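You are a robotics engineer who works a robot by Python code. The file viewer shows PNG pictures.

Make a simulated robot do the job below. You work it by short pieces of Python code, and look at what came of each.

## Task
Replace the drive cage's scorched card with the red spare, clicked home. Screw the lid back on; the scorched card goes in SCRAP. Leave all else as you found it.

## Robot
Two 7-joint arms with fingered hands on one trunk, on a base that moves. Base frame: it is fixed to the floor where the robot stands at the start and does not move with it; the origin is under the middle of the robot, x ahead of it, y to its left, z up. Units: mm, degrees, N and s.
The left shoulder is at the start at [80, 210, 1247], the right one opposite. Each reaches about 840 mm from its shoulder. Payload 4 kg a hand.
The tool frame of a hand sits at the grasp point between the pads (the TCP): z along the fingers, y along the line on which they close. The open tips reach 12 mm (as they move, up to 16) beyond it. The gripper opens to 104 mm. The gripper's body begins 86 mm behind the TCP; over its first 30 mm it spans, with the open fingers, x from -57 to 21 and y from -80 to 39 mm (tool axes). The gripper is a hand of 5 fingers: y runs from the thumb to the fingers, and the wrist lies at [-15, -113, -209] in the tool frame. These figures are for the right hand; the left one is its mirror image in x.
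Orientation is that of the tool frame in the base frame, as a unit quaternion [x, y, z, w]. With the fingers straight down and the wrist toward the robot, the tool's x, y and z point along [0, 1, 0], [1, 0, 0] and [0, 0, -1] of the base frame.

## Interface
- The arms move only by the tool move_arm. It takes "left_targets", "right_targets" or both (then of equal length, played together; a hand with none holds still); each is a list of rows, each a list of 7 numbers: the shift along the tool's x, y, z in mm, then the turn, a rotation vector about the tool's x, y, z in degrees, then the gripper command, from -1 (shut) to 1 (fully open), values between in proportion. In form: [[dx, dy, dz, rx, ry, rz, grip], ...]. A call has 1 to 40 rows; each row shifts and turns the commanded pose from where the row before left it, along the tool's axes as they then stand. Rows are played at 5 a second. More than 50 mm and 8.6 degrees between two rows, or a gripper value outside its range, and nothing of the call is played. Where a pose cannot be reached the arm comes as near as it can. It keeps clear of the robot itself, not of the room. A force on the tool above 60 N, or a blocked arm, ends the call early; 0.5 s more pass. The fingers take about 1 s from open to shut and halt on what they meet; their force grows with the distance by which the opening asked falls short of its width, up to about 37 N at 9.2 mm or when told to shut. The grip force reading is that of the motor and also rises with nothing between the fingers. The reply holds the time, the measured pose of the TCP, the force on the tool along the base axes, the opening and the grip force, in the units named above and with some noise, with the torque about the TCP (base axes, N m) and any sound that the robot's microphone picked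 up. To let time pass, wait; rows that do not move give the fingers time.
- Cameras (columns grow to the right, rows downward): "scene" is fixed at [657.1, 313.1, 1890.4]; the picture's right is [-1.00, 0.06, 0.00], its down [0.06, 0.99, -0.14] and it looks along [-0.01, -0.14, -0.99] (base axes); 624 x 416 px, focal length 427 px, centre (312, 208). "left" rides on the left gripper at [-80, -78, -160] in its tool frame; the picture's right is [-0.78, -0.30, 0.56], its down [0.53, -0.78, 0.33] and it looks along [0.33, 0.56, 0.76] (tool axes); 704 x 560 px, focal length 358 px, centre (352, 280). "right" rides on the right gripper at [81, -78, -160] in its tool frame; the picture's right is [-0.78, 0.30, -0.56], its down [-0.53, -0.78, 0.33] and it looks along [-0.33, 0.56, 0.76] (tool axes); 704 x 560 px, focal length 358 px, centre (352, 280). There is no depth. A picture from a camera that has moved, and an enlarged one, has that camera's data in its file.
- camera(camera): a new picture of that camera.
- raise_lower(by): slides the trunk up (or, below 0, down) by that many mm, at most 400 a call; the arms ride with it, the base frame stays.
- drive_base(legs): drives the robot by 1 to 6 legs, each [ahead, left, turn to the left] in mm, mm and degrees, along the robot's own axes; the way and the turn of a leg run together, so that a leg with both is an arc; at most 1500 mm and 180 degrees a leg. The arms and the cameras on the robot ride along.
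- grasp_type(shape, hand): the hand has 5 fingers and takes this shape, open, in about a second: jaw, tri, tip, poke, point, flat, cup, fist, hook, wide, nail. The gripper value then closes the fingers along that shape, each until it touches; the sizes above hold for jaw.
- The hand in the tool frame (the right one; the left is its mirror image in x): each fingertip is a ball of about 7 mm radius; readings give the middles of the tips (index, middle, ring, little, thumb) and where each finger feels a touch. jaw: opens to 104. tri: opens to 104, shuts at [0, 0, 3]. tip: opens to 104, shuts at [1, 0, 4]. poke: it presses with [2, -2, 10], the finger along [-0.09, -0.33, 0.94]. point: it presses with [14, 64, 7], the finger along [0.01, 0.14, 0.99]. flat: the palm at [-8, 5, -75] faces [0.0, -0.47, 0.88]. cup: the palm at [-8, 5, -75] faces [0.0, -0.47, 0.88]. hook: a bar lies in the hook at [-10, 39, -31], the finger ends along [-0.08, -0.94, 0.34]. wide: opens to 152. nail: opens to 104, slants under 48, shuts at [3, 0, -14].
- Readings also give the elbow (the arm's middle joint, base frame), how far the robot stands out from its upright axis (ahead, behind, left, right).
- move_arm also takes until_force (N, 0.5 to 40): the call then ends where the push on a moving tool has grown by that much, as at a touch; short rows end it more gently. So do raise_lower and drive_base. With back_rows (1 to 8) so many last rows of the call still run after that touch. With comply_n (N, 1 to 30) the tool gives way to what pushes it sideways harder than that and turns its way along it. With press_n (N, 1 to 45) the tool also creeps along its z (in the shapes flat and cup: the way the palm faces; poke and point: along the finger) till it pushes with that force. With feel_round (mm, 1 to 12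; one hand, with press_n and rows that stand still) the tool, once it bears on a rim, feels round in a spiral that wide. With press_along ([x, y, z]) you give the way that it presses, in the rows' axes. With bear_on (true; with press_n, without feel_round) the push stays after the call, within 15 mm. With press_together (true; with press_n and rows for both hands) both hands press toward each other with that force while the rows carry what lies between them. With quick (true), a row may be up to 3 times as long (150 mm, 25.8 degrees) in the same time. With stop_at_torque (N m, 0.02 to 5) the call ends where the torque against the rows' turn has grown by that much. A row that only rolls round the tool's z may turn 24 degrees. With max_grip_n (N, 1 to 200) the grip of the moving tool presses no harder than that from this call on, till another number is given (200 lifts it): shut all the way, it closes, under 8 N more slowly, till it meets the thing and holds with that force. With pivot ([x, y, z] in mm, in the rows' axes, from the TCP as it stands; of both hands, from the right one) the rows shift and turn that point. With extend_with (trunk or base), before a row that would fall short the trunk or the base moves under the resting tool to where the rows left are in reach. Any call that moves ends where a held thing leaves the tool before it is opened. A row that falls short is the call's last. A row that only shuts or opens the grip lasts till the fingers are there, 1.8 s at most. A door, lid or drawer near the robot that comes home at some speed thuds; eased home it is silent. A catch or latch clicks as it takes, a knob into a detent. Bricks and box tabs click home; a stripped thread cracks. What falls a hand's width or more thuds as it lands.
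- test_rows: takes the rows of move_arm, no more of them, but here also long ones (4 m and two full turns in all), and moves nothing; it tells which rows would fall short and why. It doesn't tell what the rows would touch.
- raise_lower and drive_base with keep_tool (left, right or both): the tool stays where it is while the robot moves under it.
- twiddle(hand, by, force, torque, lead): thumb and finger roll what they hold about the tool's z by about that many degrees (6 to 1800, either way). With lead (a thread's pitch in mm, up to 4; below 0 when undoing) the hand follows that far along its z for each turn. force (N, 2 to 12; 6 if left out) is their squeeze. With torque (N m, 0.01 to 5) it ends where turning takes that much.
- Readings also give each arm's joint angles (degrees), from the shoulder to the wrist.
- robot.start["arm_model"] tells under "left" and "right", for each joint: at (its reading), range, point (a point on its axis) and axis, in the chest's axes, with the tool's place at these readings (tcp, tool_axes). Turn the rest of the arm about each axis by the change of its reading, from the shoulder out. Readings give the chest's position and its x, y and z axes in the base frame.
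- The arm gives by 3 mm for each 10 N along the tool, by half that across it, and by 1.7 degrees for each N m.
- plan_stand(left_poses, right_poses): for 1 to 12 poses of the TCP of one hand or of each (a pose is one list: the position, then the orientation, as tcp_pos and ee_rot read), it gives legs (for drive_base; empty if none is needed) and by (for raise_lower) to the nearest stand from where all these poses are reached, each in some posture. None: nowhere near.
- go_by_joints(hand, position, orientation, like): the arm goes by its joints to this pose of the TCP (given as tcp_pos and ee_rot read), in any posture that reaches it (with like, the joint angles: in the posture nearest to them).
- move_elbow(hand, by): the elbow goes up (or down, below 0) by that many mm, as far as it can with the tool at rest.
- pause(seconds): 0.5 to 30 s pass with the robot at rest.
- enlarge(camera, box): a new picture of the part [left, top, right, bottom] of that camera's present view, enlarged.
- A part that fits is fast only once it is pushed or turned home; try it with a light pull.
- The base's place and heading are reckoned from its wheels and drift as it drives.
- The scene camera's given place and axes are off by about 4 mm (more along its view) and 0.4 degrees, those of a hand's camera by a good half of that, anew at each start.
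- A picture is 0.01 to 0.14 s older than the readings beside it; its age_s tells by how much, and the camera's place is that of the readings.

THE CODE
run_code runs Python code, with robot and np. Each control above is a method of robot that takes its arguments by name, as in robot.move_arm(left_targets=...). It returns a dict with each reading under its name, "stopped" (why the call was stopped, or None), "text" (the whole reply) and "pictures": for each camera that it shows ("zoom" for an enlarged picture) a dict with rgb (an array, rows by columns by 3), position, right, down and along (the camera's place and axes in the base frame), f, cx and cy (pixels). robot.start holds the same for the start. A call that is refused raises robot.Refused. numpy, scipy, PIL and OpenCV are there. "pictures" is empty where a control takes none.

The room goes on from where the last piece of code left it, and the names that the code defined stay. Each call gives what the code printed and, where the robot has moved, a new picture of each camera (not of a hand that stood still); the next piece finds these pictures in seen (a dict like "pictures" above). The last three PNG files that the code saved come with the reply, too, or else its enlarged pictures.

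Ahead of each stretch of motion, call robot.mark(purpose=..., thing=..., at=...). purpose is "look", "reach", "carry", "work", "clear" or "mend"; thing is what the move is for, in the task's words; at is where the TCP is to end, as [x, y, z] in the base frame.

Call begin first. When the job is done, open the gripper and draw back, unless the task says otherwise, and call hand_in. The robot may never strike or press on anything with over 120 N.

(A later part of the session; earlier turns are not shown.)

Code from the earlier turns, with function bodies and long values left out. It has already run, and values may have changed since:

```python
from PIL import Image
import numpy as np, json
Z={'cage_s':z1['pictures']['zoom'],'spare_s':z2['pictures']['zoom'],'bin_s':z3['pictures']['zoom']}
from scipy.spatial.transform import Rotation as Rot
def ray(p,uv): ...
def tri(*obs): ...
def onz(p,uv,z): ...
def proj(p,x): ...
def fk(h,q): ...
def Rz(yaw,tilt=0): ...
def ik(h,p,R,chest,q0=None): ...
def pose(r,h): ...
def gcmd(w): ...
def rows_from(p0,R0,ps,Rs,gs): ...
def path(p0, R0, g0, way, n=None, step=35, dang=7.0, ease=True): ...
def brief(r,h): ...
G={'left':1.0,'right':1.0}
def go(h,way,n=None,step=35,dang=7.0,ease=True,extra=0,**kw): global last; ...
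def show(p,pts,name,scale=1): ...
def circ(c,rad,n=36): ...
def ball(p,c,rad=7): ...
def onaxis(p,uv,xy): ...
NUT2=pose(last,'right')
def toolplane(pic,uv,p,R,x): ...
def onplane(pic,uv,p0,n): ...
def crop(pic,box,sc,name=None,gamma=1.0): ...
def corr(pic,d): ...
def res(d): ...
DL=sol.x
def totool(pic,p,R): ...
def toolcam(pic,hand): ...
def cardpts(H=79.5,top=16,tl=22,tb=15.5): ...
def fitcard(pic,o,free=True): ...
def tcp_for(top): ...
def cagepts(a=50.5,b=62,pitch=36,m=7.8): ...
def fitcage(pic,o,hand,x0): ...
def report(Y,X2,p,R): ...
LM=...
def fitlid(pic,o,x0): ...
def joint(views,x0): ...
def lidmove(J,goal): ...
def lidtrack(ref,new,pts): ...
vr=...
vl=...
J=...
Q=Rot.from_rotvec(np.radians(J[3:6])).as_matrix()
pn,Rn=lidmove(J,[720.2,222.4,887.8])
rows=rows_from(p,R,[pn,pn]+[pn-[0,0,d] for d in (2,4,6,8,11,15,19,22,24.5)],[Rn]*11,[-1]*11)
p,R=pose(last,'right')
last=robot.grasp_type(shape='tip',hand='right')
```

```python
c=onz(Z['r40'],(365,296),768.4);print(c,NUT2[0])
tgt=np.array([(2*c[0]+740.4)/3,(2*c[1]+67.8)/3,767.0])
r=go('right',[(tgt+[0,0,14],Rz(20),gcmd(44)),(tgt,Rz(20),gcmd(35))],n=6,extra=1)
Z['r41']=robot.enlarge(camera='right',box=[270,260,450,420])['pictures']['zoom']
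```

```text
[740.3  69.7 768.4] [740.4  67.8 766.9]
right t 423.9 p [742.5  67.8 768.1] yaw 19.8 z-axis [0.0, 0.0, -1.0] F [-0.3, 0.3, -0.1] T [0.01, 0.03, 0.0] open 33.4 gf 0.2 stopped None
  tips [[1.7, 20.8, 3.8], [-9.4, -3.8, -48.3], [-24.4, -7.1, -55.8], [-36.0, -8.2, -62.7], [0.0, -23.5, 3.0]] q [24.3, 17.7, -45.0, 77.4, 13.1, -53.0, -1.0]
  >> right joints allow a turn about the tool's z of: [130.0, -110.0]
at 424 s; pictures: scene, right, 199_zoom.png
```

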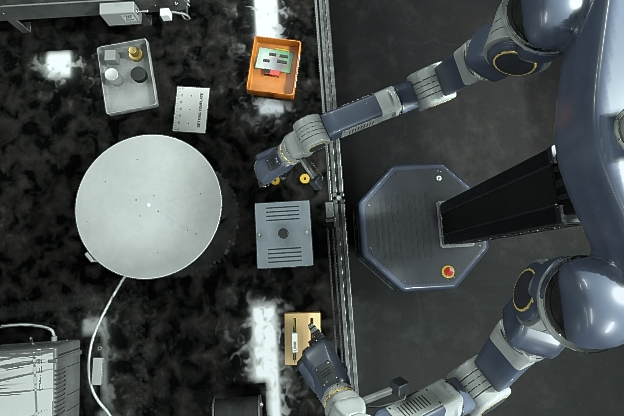

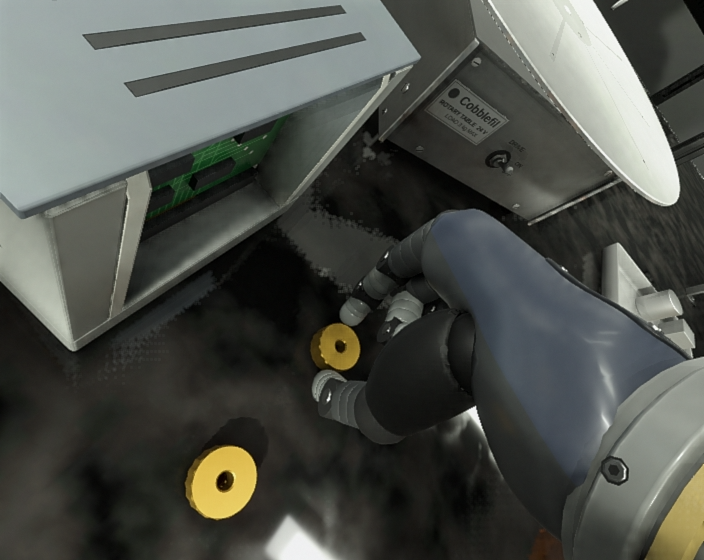

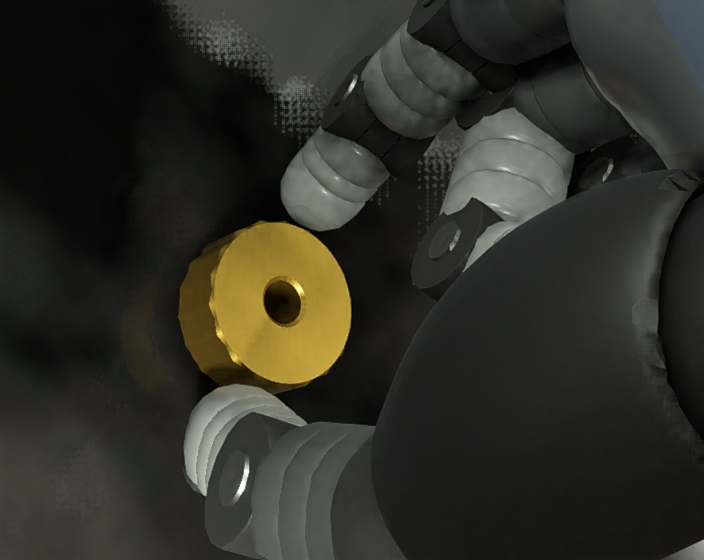

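```python
def nutoff(pic,uv,ztool=-1.5):
    q=toolcam(pic,'right');return onz(q,uv,ztool)
print('ref',nutoff(Z['r11'],(296,301)),'now',nutoff(Z['r41'],(285,300),-0.7))
d=nutoff(Z['r41'],(285,300),-0.7)-nutoff(Z['r11'],(296,301))
last=robot.move_arm(right_targets=[[d[0],d[1],0.8,0,0,0,gcmd(35)],[0,0,0,0,0,0,-1],[0,0,0,0,0,0,-1]],max_grip_n=8);G['right']=-1;brief(last,'right')
last=robot.move_arm(right_targets=[[0,0,0,0,0,0,-1]]);brief(last,'right') if last['right_gripper_force']<6 else None
Z['r42']=robot.enlarge(camera='right',box=[270,260,450,420])['pictures']['zoom']
assert last['right_gripper_force']>5
robot.mark(purpose='carry',thing="lid's far thumb nut",at=[776,222.4,888])
p,R=pose(last,'right')
r=go('right',[(p+[0,0,45],R,-1),(np.array([745,85,895.]),Rz(38),-1),(np.array([768,190,922.]),Rz(62),-1),(np.array([776,222.4,908.]),Rz(70),-1)],step=30)
Z['r43']=robot.enlarge(camera='right',box=[270,260,450,420])['pictures']['zoom']
Z['l43']=robot.enlarge(camera='left',box=[290,95,370,165])['pictures']['zoom']
```

```text
ref [ 2.1 -0.9 -1.5] now [ 3.5 -1.3 -0.7]
right t 427.5 p [740.6  69.  768.1] yaw 19.8 z-axis [0.0, 0.0, -1.0] F [0.2, 0.2, -0.2] T [-0.01, 0.02, 0.0] open 20.4 gf 7.9 stopped None
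  tips [[-0.3, 15.4, 3.9], [-8.8, -3.2, -53.5], [-25.6, -6.9, -61.6], [-35.4, -8.2, -66.3], [0.0, -19.7, 2.9]] q [24.2, 17.7, -45.1, 77.3, 13.0, -52.8, -0.8]
  >> right_touch: [[1.5, 11.9, 3.9], -, -, -, [0.2, -13.1, 2.6]]
  >> right joints allow a turn about the tool's z of: [130.0, -110.0]
right t 430.7 p [773.9 222.2 908.1] yaw 70.2 z-axis [0.002, 0.002, -1.0] F [-0.2, 0.1, 0.3] T [0.03, -0.01, 0.03] open 20.5 gf 7.8 stopped None
  tips [[-0.3, 15.4, 3.9], [-8.4, -3.2, -58.6], [-24.8, -4.1, -64.7], [-36.9, -5.8, -69.5], [0.0, -19.7, 2.9]] q [3.0, 51.2, -45.0, 60.5, 55.6, -69.2, -37.1]
  >> right_touch: [[0.1, 12.0, 4.2], -, -, -, [-0.5, -13.1, 2.5]]
  >> right joints allow a turn about the tool's z of: [150.0, -50.0]
at 431 s; pictures: scene, right, 203_zoom.png, 205_zoom.png, 206_zoom.png
```

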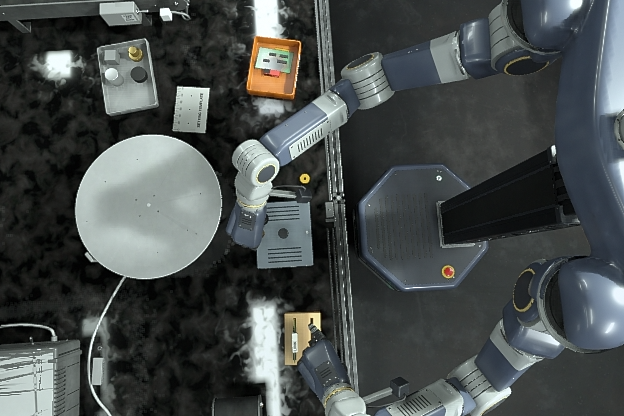

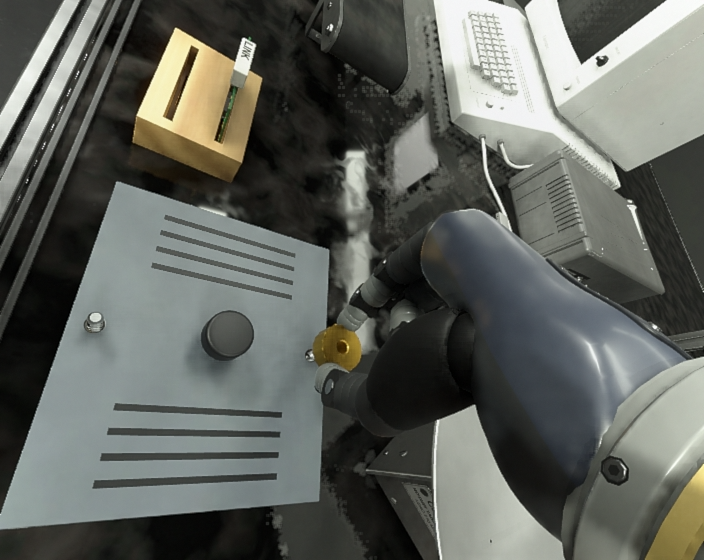

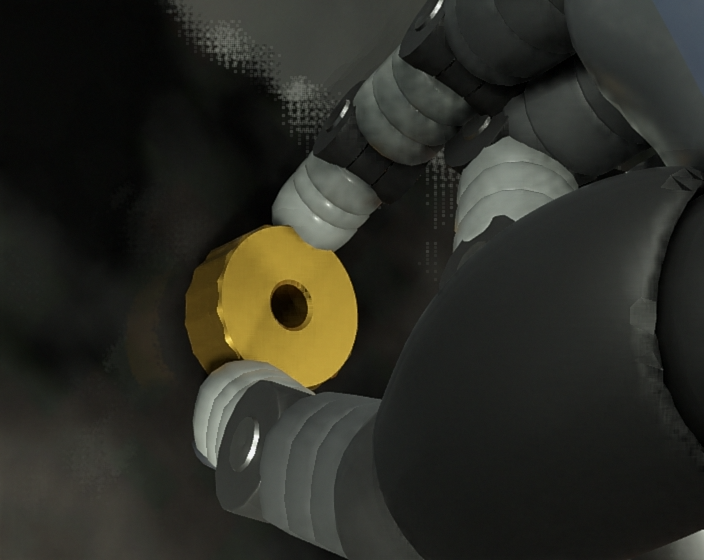

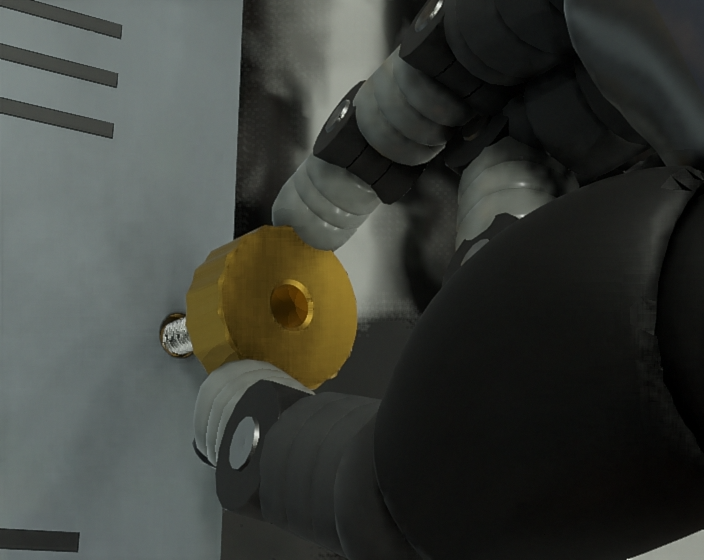

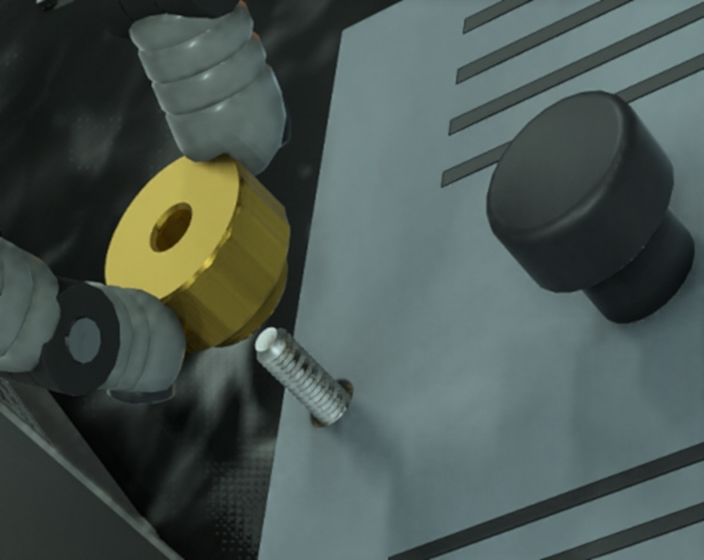

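```python
def nutstud(rp,lp,nr,nl,sr,sl):
    lq=corr(lp,DL)
    n,e1=tri((rp,nr),(lq,nl));s_,e2=tri((rp,sr),(lq,sl));print('nut',n,e1,'stud base',s_,e2,'diff',s_-n)
    h=pose(last,'right')[0][2]+1.0-866.5
    for nm,pic,a,b in(('right',rp,nr,sr),('left',lq,nl,sl)):
        print(nm,onz(pic,b,s_[2])-onz(pic,a,s_[2]+h),h)
    return s_-n
dd=nutstud(Z['r43'],Z['l43'],(292,304),(172,227),(177,335),(331,403))
```

```text
nut [773.8 221.6 907. ] [0.4 0.4] stud base [773.9 223.4 869.8] [0.8 0.8] diff [  0.    1.7 -37.2]
right [  3.1   3.1 -42.6] 42.60000000000002
left [  6.6  -5.5 -42.6] 42.60000000000002
at 431 s; pictures: none, as the robot has not moved
```

```python
def bear(*obs):
    A=[];b=[]
    for pic,uv in obs:
        o,d=ray(pic,uv);n=np.array([-d[1],d[0]]);n/=np.linalg.norm(n);A.append(n);b.append(n@o[:2])
    return np.linalg.solve(np.array(A),np.array(b))
lq=corr(Z['l43'],DL)
n=bear((Z['r43'],(292,304)),(lq,(172,227)));s1=bear((Z['r43'],(177,335)),(lq,(331,403)));s2=bear((Z['r43'],(177,335)),(lq,(267,339)))
print(n,s1,s2,s1-n,s2-n)
print('heights left',onaxis(lq,(172,227),n)[2],onaxis(lq,(267,339),s2)[2],onaxis(lq,(331,403),s1)[2],'right',onaxis(Z['r43'],(292,304),n)[2],onaxis(Z['r43'],(177,335),s1)[2])
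print(Z['r43']['position'],lq['position'])
```

```text
[774.1 221.8] [774.4 223.7] [774.5 223.7] [0.3 1.9] [0.4 1.9]
heights left 907.3106713050047 885.3891392781188 870.3099229678147 right 905.8860607692797 867.1775504773125
[ 672.3  175.7 1067.5] [ 528.7  513.3 1123.9]
at 431 s; pictures: none, as the robot has not moved
```

```python
p,R=pose(last,'right')
rows=[list(R.T@np.array(v))+[0,0,0,-1] for v in [(0.3,1.9,-5),(0,0,-3),(0,0,-3),(0,0,-3),(0,0,-3),(0,0,-3),(0,0,-3),(0,0,-2.5),(0,0,-2)]]
last=robot.move_arm(right_targets=rows,until_force=3);brief(last,'right')
Z['r44']=robot.enlarge(camera='right',box=[270,260,450,420])['pictures']['zoom']
Z['l44']=robot.enlarge(camera='left',box=[290,95,370,165])['pictures']['zoom']
```

```text
right t 434.7 p [775.3 224.2 890.2] yaw 70.1 z-axis [0.002, 0.002, -1.0] F [1.1, 0.2, 0.3] T [0.06, 0.0, -0.01] open 20.5 gf 8.3 stopped stopped in row 7 (right hand): the force on the tool changed by as much as was asked; the commanded pose now lies on the row's line, as far along as the tool got
  tips [[-0.3, 15.4, 3.9], [-8.4, -3.2, -58.6], [-24.8, -4.1, -64.7], [-36.9, -5.8, -69.5], [0.0, -19.7, 2.9]] q [2.3, 49.9, -44.9, 58.4, 55.3, -66.9, -38.8]
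  >> right_touch: [[0.0, 11.3, 4.3], -, -, -, [0.5, -13.1, 3.4]]
  >> right joints allow a turn about the tool's z of: [140.0, -50.0]
  >> stopped in row 7 (right hand): the force on the tool changed by as much as was asked; the commanded pose now lies on the row's line, as far along as the tool got
at 435 s; pictures: scene, right, 209_zoom.png, 210_zoom.png
```

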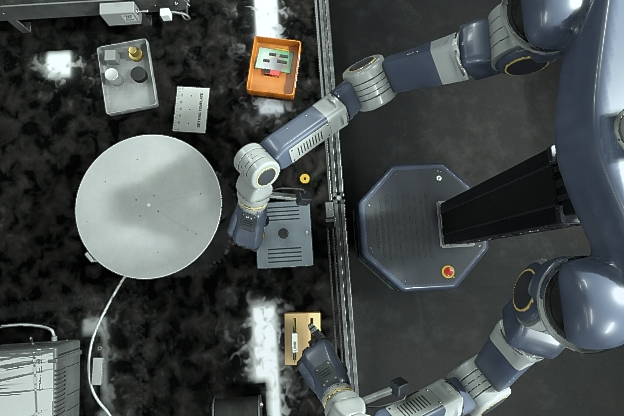

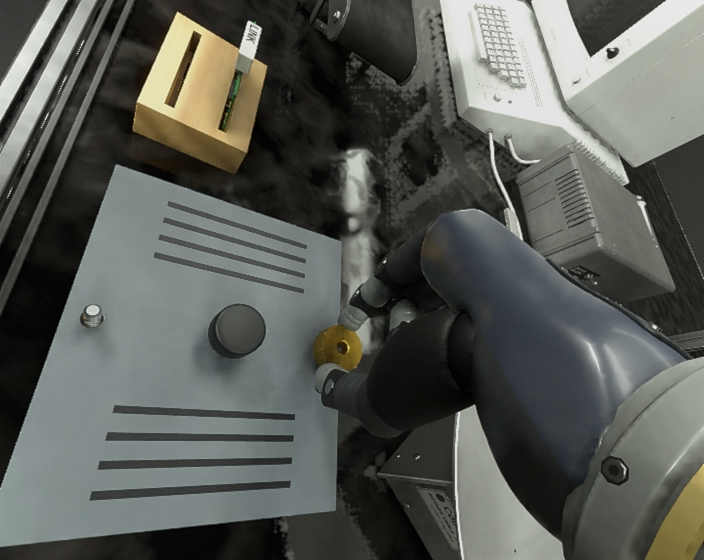

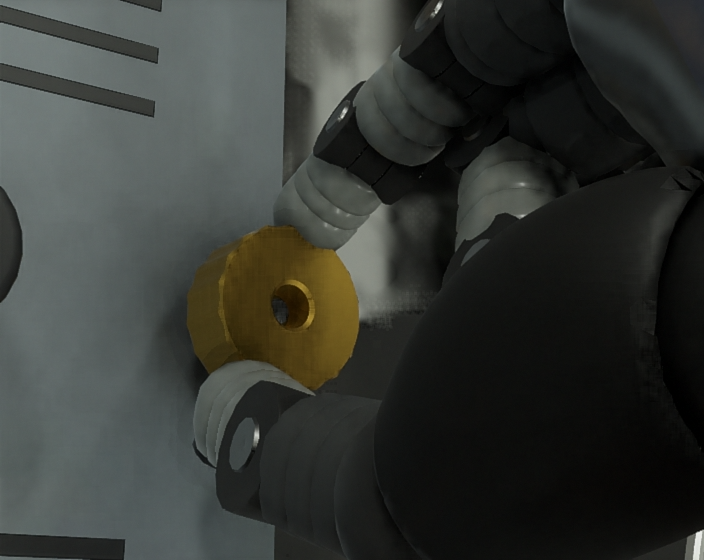

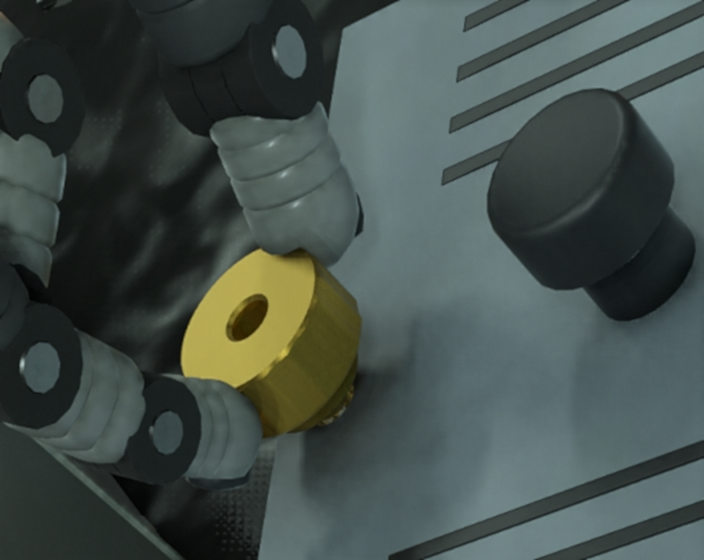

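```python
robot.mark(purpose='work',thing="lid's far thumb nut",at=[775.5,223,883])
last=robot.twiddle(hand='right',by=1800,force=8,torque=0.15,lead=1.0);brief(last,'right')
Z['r45']=robot.enlarge(camera='right',box=[270,260,450,420])['pictures']['zoom']
Z['l45']=robot.enlarge(camera='left',box=[290,95,370,165])['pictures']['zoom']
```

```text
right t 499.6 p [774.6 224.4 887.5] yaw 11.9 z-axis [-0.009, 0.002, -1.0] F [-0.5, 0.0, -0.3] T [0.02, -0.04, 0.01] open 30.9 gf 0.0 stopped the twist at the wrist rose to the torque asked for
  tips [[-0.5, 22.3, 4.0], [-7.9, -3.9, -47.8], [-25.0, -6.5, -57.2], [-36.9, -8.2, -63.3], [-0.6, -24.5, 3.3]] q [-6.6, 41.6, -42.9, 71.1, 6.3, -72.4, 36.7]
  >> fingers rolled: 1045.0
  >> strokes: 26
  >> stopped: the twist at the wrist rose to the torque asked for
at 500 s; pictures: scene, right, 213_zoom.png, 214_zoom.png
```

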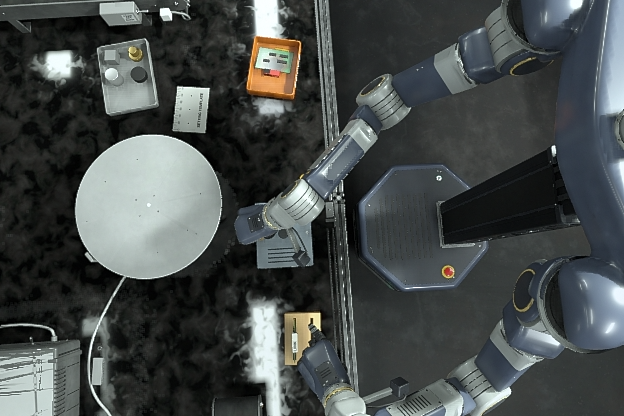

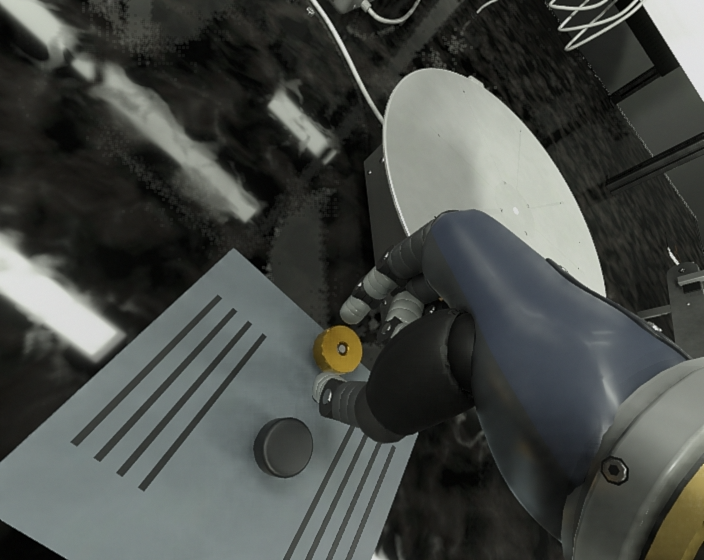

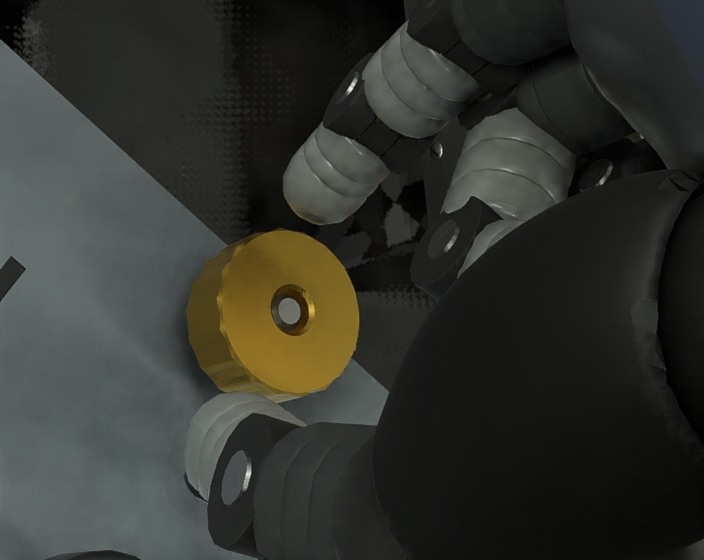

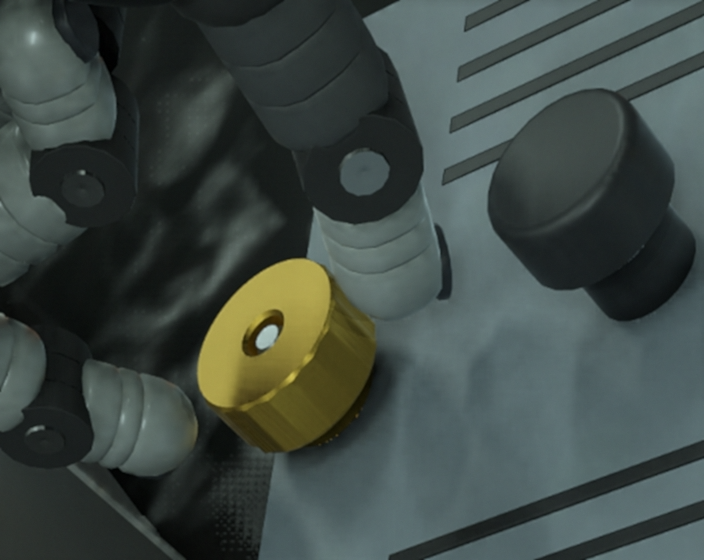

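```python
last=robot.twiddle(hand='right',by=120,force=12,torque=0.25,lead=1.0);brief(last,'right')
Z['r46']=robot.enlarge(camera='right',box=[270,260,450,420])['pictures']['zoom']
Z['l46']=robot.enlarge(camera='left',box=[290,95,370,165])['pictures']['zoom']
```

```text
right t 519.8 p [778.5 229.3 886.7] yaw -44.1 z-axis [-0.008, 0.003, -1.0] F [-0.1, 0.1, 0.7] T [-0.02, -0.02, -0.04] open 28.9 gf 0.0 stopped None
  tips [[1.2, 17.6, 2.9], [-9.6, -2.5, -58.9], [-25.2, -4.7, -66.5], [-36.8, -6.2, -71.2], [3.0, -18.0, 0.4]] q [-32.2, 53.1, -22.3, 43.8, -18.9, -94.3, 88.3]
  >> right_touch: [[-2.1, 11.8, 4.0], -, -, -, -]
  >> fingers rolled: 120.0
  >> strokes: 3
at 520 s; pictures: scene, right, 217_zoom.png, 218_zoom.png
```

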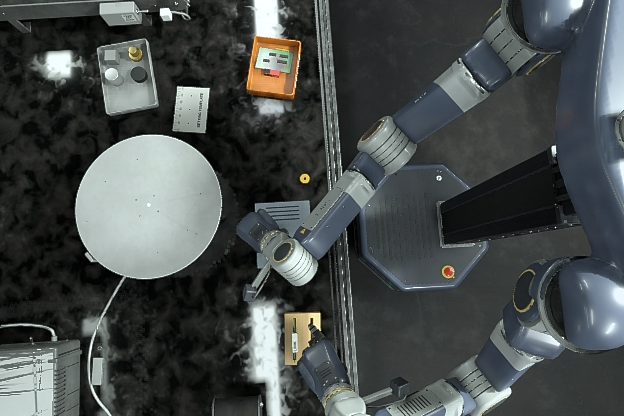

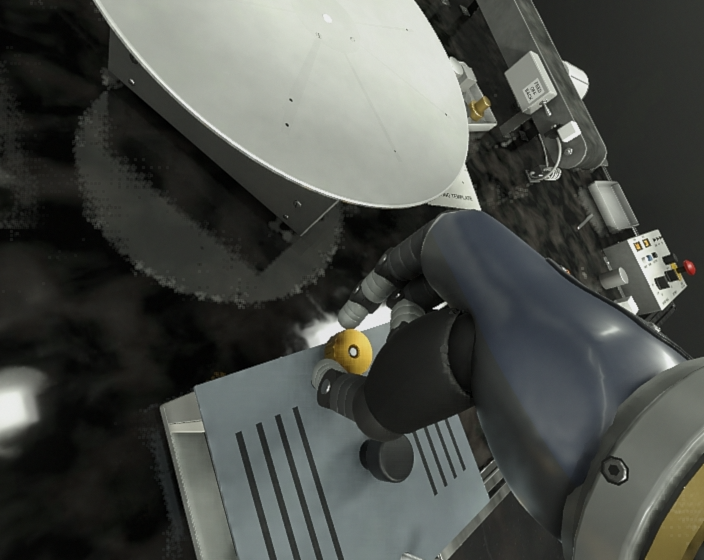

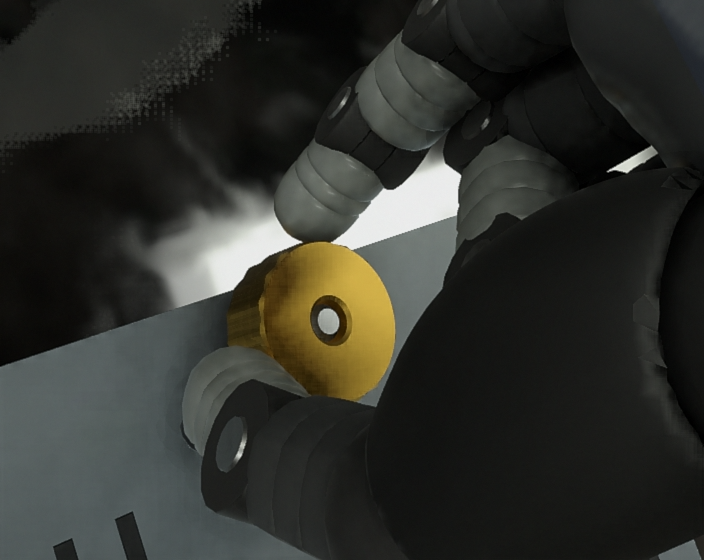

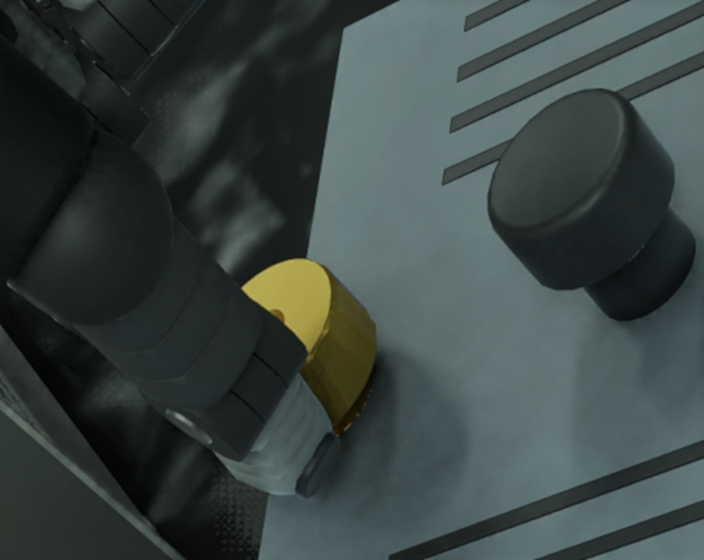

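```python
box=(230,240,400,460)
ims=[crop(Z[k],box,4,gamma=0.7)['rgb'] for k in('l45','l46')]
Image.fromarray(np.hstack(ims)).save('a.png')
def edge(pic,x0,x1,y0,y1,axis):
    im=pic['rgb'].astype(float);yel=(im[...,0]-im[...,2])
    sub=yel[y0:y1,x0:x1];sub=np.clip((sub-sub.min())/(np.percentile(sub,90)-sub.min()),0,1)
    return (sub>0.5).sum(axis).mean()
for k in('l44','l45','l46'): print(k,edge(Z[k],280,315,240,285,0),edge(Z[k],355,395,330,360,1))
```

```text
l44 26.8 5.266666666666667
l45 25.62857142857143 20.466666666666665
l46 25.4 20.766666666666666
at 520 s; pictures: a.png
```

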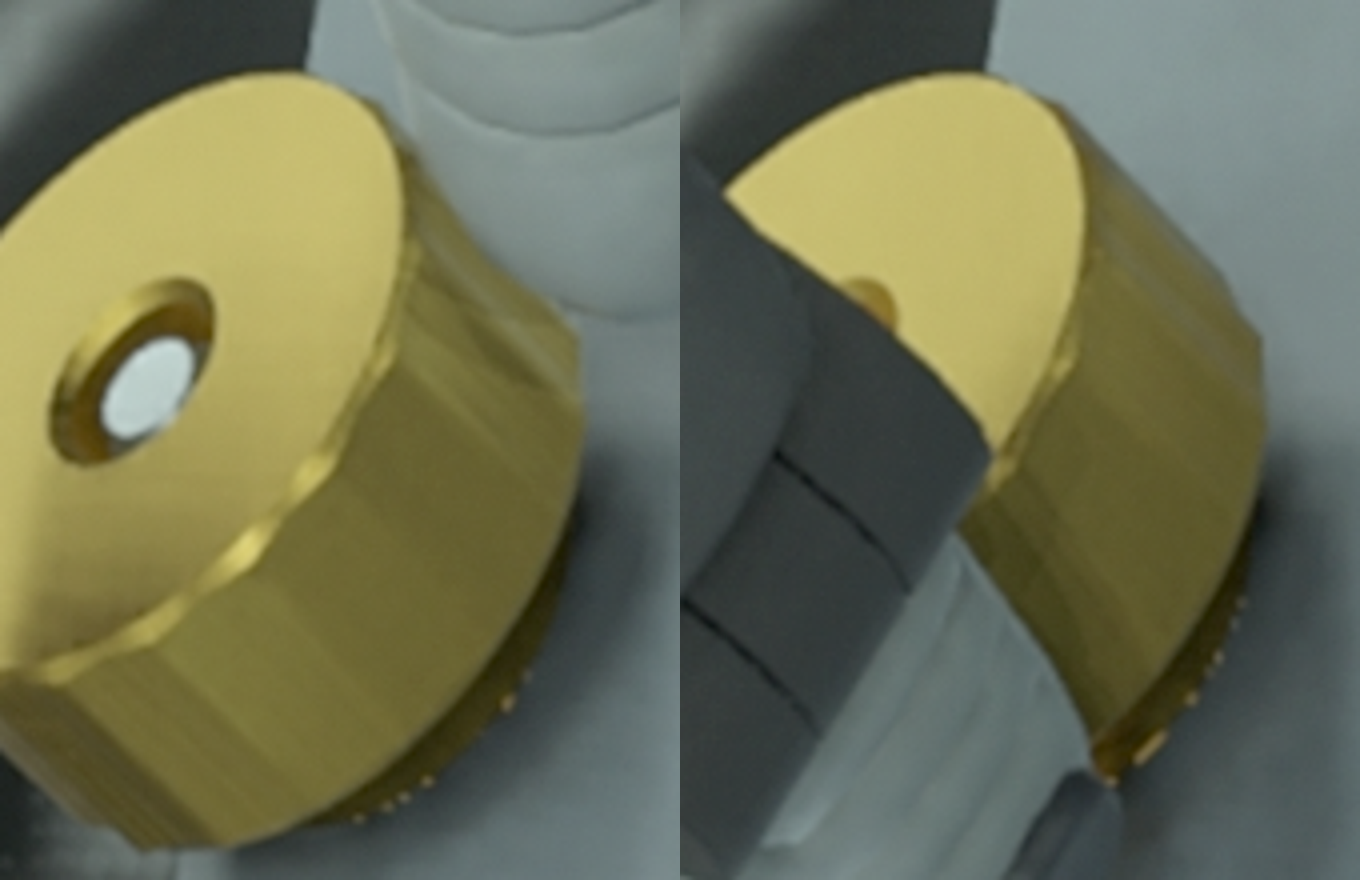

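```python
robot.mark(purpose='clear',thing="lid's far thumb nut",at=[778,229,915])
last=robot.move_arm(right_targets=[[0,0,0,0,0,0,gcmd(40)]]);G['right']=gcmd(40)
p,R=pose(last,'right')
robot.mark(purpose='reach',thing="lid's near thumb nut",at=[660.3,69.8,767])
r=go('right',[(p+[0,0,28],R,gcmd(40)),(np.array([735,150,925.]),Rz(-18),gcmd(40)),(np.array([675,78,885.]),Rz(8),gcmd(40)),(np.array([660.3,69.8,825.]),Rz(20),gcmd(40)),(np.array([660.3,69.8,790.]),Rz(20),gcmd(40))],step=30)
Z['r47']=robot.enlarge(camera='right',box=[240,290,380,420])['pictures']['zoom']
Z['l47']=robot.enlarge(camera='left',box=[290,95,370,165])['pictures']['zoom']
```

```text
right t 523.7 p [661.1  67.7 789.5] yaw 20.1 z-axis [0.0, 0.0, -1.0] F [-0.3, -0.4, -0.8] T [0.02, -0.04, 0.04] open 41.5 gf 0.0 stopped None
  tips [[-0.1, 26.6, 2.6], [-9.1, -2.7, -47.6], [-25.0, -7.2, -55.9], [-36.2, -8.0, -61.0], [1.2, -28.3, 3.4]] q [9.7, -0.6, -21.7, 96.0, 5.7, -58.8, -9.7]
  >> right joints allow a turn about the tool's z of: [190.0, -190.0]
at 524 s; pictures: scene, right, 222_zoom.png, 223_zoom.png
```

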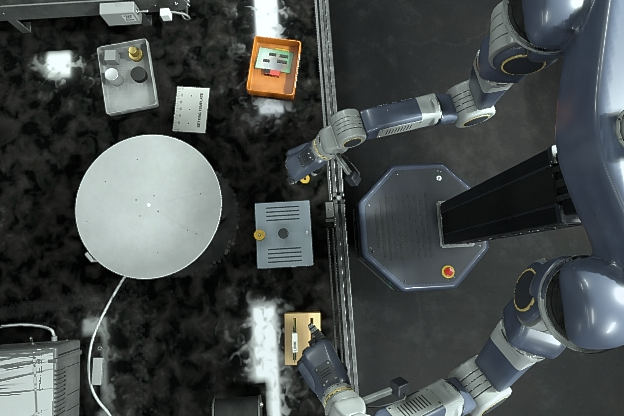

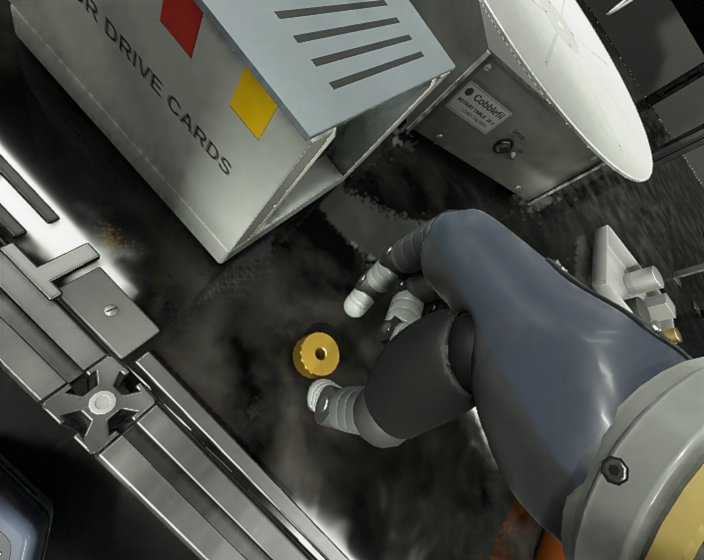

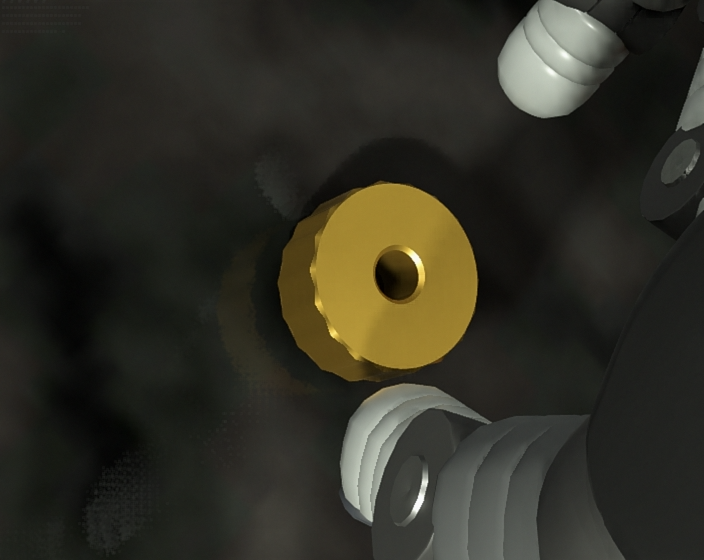

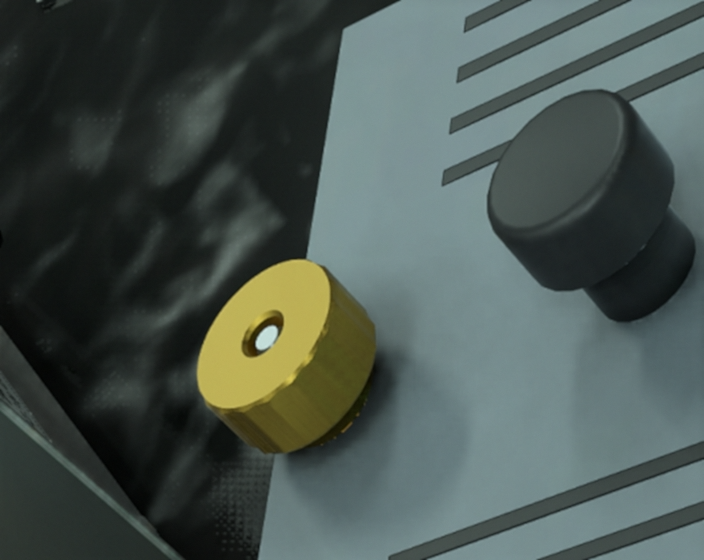

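```python
p,R=pose(last,'right')
hz=p[2]-767.2
now=nutoff(Z['r47'],(400,273),hz-1.5);ref=nutoff(Z['r11'],(296,301));d=now-ref;print(now,ref,R@d)
assert np.linalg.norm(d[:2])<5
rows=[[d[0]*.6,d[1]*.6,hz*.4,0,0,0,gcmd(38)],[d[0]*.4,d[1]*.4,hz*.38,0,0,0,gcmd(35)],[0,0,hz*.22,0,0,0,gcmd(33)],[0,0,0,0,0,0,gcmd(33)]]
last=robot.move_arm(right_targets=rows);brief(last,'right')
Z['r48']=robot.enlarge(camera='right',box=[270,260,450,420])['pictures']['zoom']
def findnut(pic):
    im=pic['rgb'].astype(float);m=((im[...,0]-im[...,2])>45).astype(np.uint8)
    ys,xs=np.nonzero(m[200:410,160:380]);return xs.min()+160,xs.max()+160,ys.min()+200,ys.max()+200
print(findnut(Z['r48']),findnut(Z['r41']),findnut(Z['r11']))
```

```text
[ 3.4 -1.5 20.8] [ 2.1 -0.9 -1.5] [ -1.    1.  -22.3]
right t 526.6 p [660.7  68.8 768.5] yaw 20.0 z-axis [-0.002, 0.001, -1.0] F [-0.1, 1.0, -0.3] T [0.01, -0.01, 0.0] open 34.3 gf 0.1 stopped None
  tips [[-0.5, 22.7, 3.9], [-9.3, -4.4, -47.7], [-24.9, -7.4, -55.9], [-35.9, -7.7, -62.0], [0.6, -23.6, 3.0]] q [9.5, -1.1, -21.7, 92.4, 5.6, -54.7, -9.9]
  >> right joints allow a turn about the tool's z of: [170.0, -180.0]
(np.int64(187), np.int64(360), np.int64(228), np.int64(393)) (np.int64(179), np.int64(351), np.int64(221), np.int64(386)) (np.int64(190), np.int64(362), np.int64(221), np.int64(384))
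at 527 s; pictures: scene, right, 226_zoom.png
```

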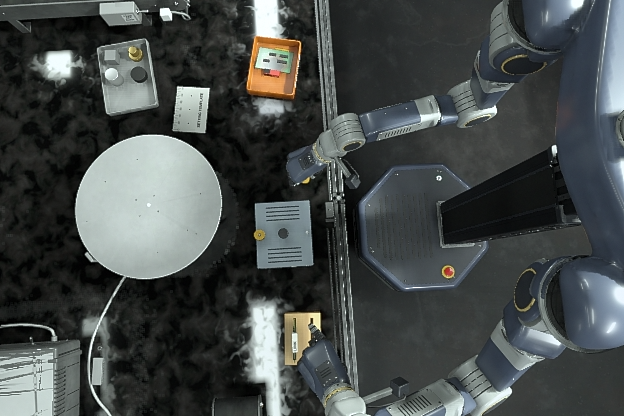

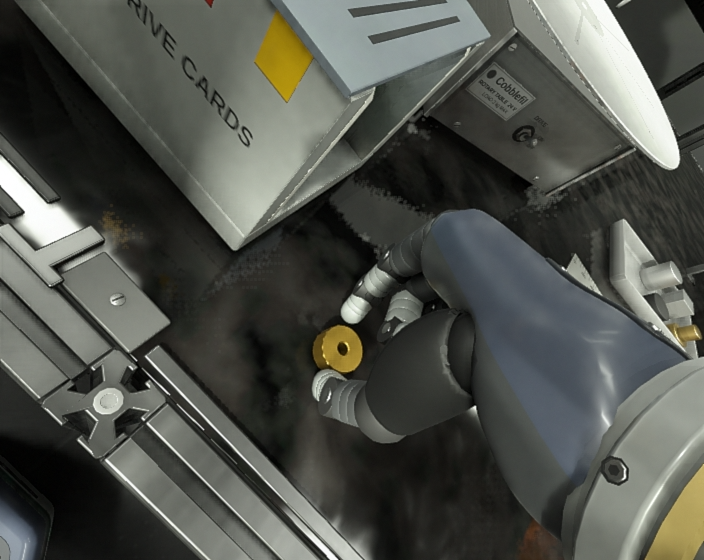

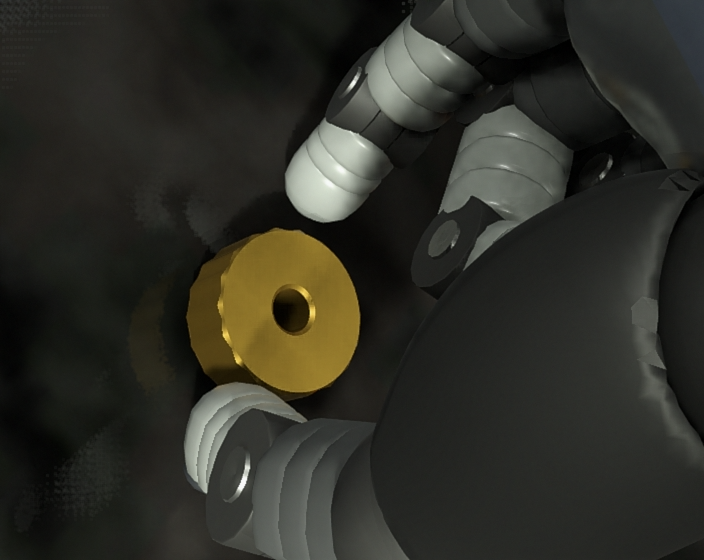

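```python
last=robot.move_arm(right_targets=[[0,-0.6,0.3,0,0,0,gcmd(33)],[0,0,0,0,0,0,-1],[0,0,0,0,0,0,-1]],max_grip_n=8);G['right']=-1;brief(last,'right')
assert last['right_gripper_force']>5
robot.mark(purpose='carry',thing="lid's near thumb nut",at=[663.6,222.4,888])
p,R=pose(last,'right')
r=go('right',[(p+[0,0,45],R,-1),(np.array([661,85,895.]),Rz(38),-1),(np.array([663,190,922.]),Rz(62),-1),(np.array([663.3,222.8,908.]),Rz(70),-1)],step=30)
Z['r49']=robot.enlarge(camera='right',box=[270,260,450,420])['pictures']['zoom']
Z['l49']=robot.enlarge(camera='left',box=[365,60,445,130])['pictures']['zoom']
```

```text
right t 530.5 p [660.6  68.6 768.4] yaw 20.0 z-axis [0.0, 0.0, -1.0] F [1.0, 0.4, 0.0] T [-0.01, 0.01, -0.02] open 22.9 gf 7.8 stopped None
  tips [[1.1, 17.0, 5.0], [-7.8, -3.7, -53.5], [-23.5, -7.4, -61.8], [-35.8, -7.8, -66.7], [0.1, -18.7, 2.7]] q [9.5, -1.2, -21.7, 92.4, 5.6, -54.5, -10.0]
  >> right_touch: [[0.7, 12.0, 4.1], -, -, -, [-0.2, -12.8, 3.0]]
  >> right joints allow a turn about the tool's z of: [170.0, -180.0]
right t 533.1 p [662.  225.  906.5] yaw 70.0 z-axis [0.002, -0.0, -1.0] F [0.8, 0.0, -0.9] T [0.01, 0.03, -0.01] open 22.9 gf 8.3 stopped None
  tips [[1.3, 15.8, 3.6], [-8.1, -1.3, -58.2], [-25.2, -4.9, -65.0], [-36.5, -6.2, -70.1], [0.4, -18.9, 2.5]] q [-2.4, 29.0, -30.4, 89.0, 35.6, -82.2, -31.4]
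  >> right_touch: [[1.2, 11.8, 3.7], -, -, -, [-0.1, -13.0, 2.3]]
  >> right joints allow a turn about the tool's z of: [210.0, -150.0]
at 533 s; pictures: scene, right, 230_zoom.png, 231_zoom.png
```

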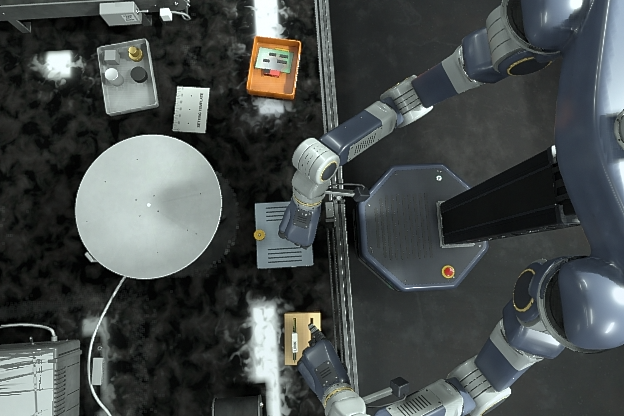

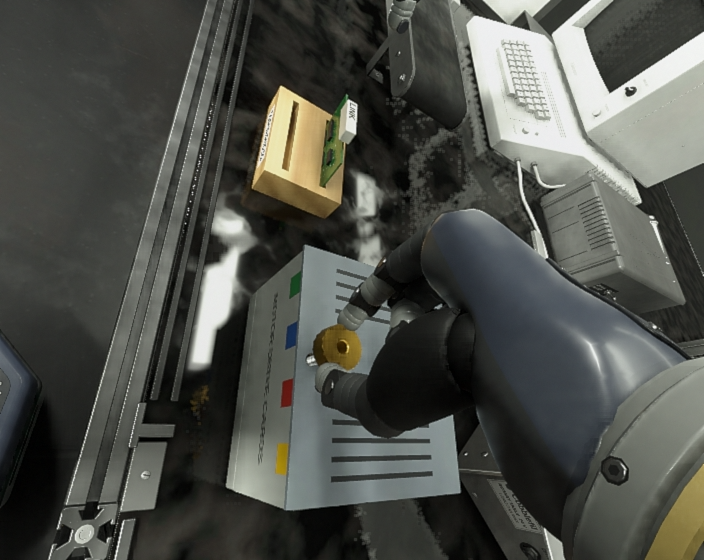

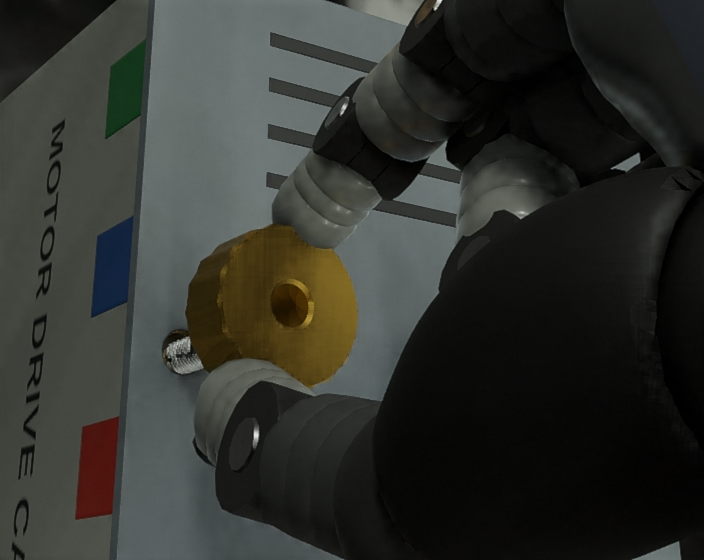

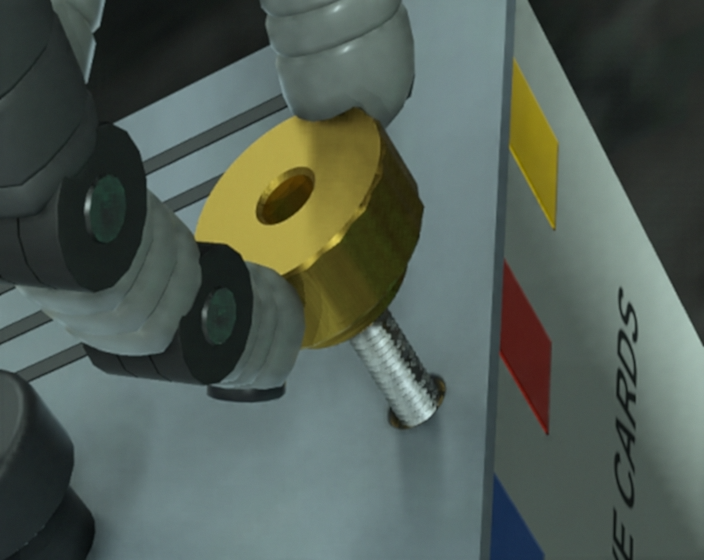

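```python
lq=corr(Z['l49'],DL)
n=bear((Z['r49'],(292,303)),(lq,(286,195)));s1=bear((Z['r49'],(181,354)),(lq,(416,405)));d=s1-n;print(n,s1,d)
assert np.linalg.norm(d)<5
p,R=pose(last,'right')
rows=[list(R.T@np.array(v))+[0,0,0,-1] for v in [(d[0],d[1],-3.5),(0,0,-3),(0,0,-3),(0,0,-3),(0,0,-3),(0,0,-3),(0,0,-3),(0,0,-2.5),(0,0,-2)]]
last=robot.move_arm(right_targets=rows,until_force=3);brief(last,'right')
Z['r50']=robot.enlarge(camera='right',box=[270,260,450,420])['pictures']['zoom']
Z['l50']=robot.enlarge(camera='left',box=[365,60,445,130])['pictures']['zoom']
```

```text
[662.2 225.8] [663.  224.1] [ 0.8 -1.7]
right t 537.2 p [664.3 222.9 890.4] yaw 69.9 z-axis [0.006, -0.003, -1.0] F [-1.2, 0.0, 0.6] T [-0.03, -0.03, -0.02] open 24.3 gf 8.4 stopped stopped in row 8 (right hand): the force on the tool changed by as much as was asked; the commanded pose now lies on the row's line, as far along as the tool got
  tips [[0.1, 17.1, 3.7], [-8.1, -1.3, -58.2], [-25.2, -4.9, -65.0], [-36.5, -6.2, -70.1], [1.9, -19.3, 1.1]] q [-1.9, 27.4, -30.6, 87.5, 35.1, -79.7, -33.5]
  >> right_touch: [[0.1, 12.4, 3.9], -, -, -, [0.3, -13.0, 1.6]]
  >> right joints allow a turn about the tool's z of: [210.0, -140.0]
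  >> stopped in row 8 (right hand): the force on the tool changed by as much as was asked; the commanded pose now lies on the row's line, as far along as the tool got
at 537 s; pictures: scene, right, 234_zoom.png, 235_zoom.png
```

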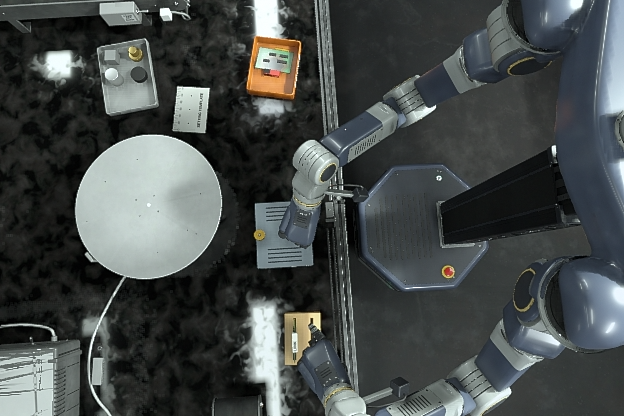

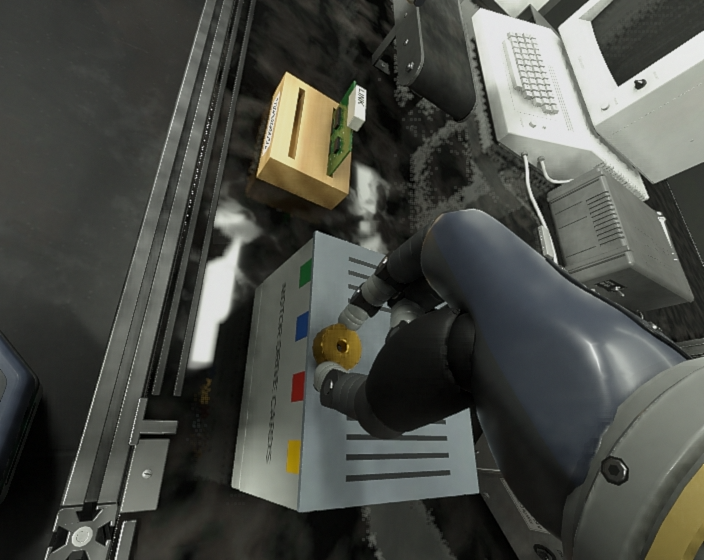

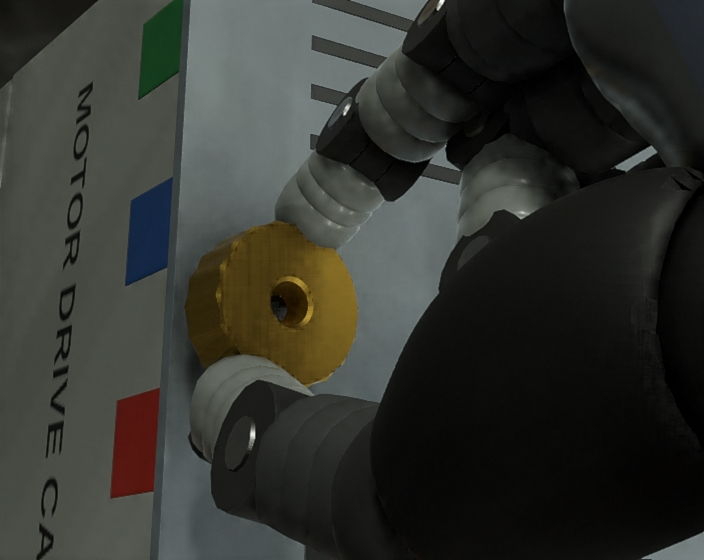

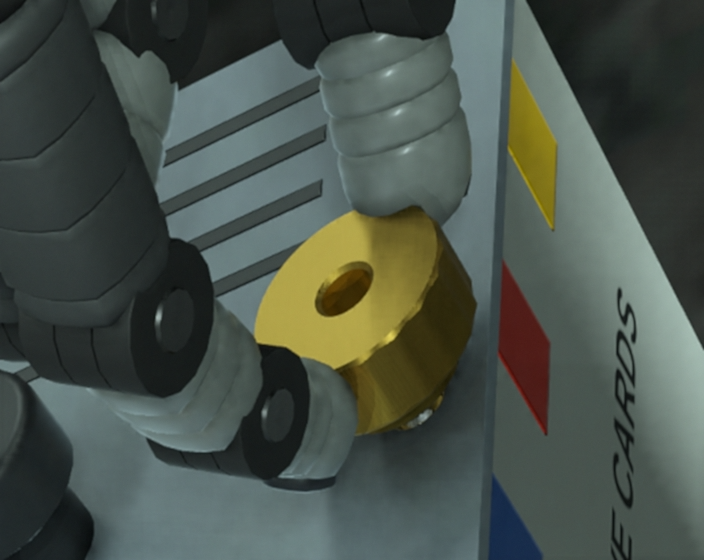

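```python
robot.mark(purpose='work',thing="lid's near thumb nut",at=[663.6,222.6,886])
last=robot.twiddle(hand='right',by=1260,force=8,torque=0.18,lead=1.25);brief(last,'right')
Z['r51']=robot.enlarge(camera='right',box=[270,260,450,420])['pictures']['zoom']
Z['l51']=robot.enlarge(camera='left',box=[365,60,445,130])['pictures']['zoom']
```

```text
right t 603.5 p [648.2 206.4 887.8] yaw -102.2 z-axis [-0.002, 0.002, -1.0] F [0.6, -0.2, 0.3] T [-0.01, 0.0, 0.01] open 0.2 gf 9.3 stopped the grip shut on nothing
  tips [[1.7, 2.7, 4.2], [-8.6, -1.5, -57.3], [-25.2, -4.9, -65.0], [-36.5, -6.2, -70.1], [-4.0, -4.6, 3.4]] q [-62.0, 55.7, 44.6, 47.2, -64.8, -116.4, 125.1]
  >> fingers rolled: 1128.0
  >> strokes: 26
  >> stopped: the grip shut on nothing
at 604 s; pictures: scene, right, 238_zoom.png, 239_zoom.png
```

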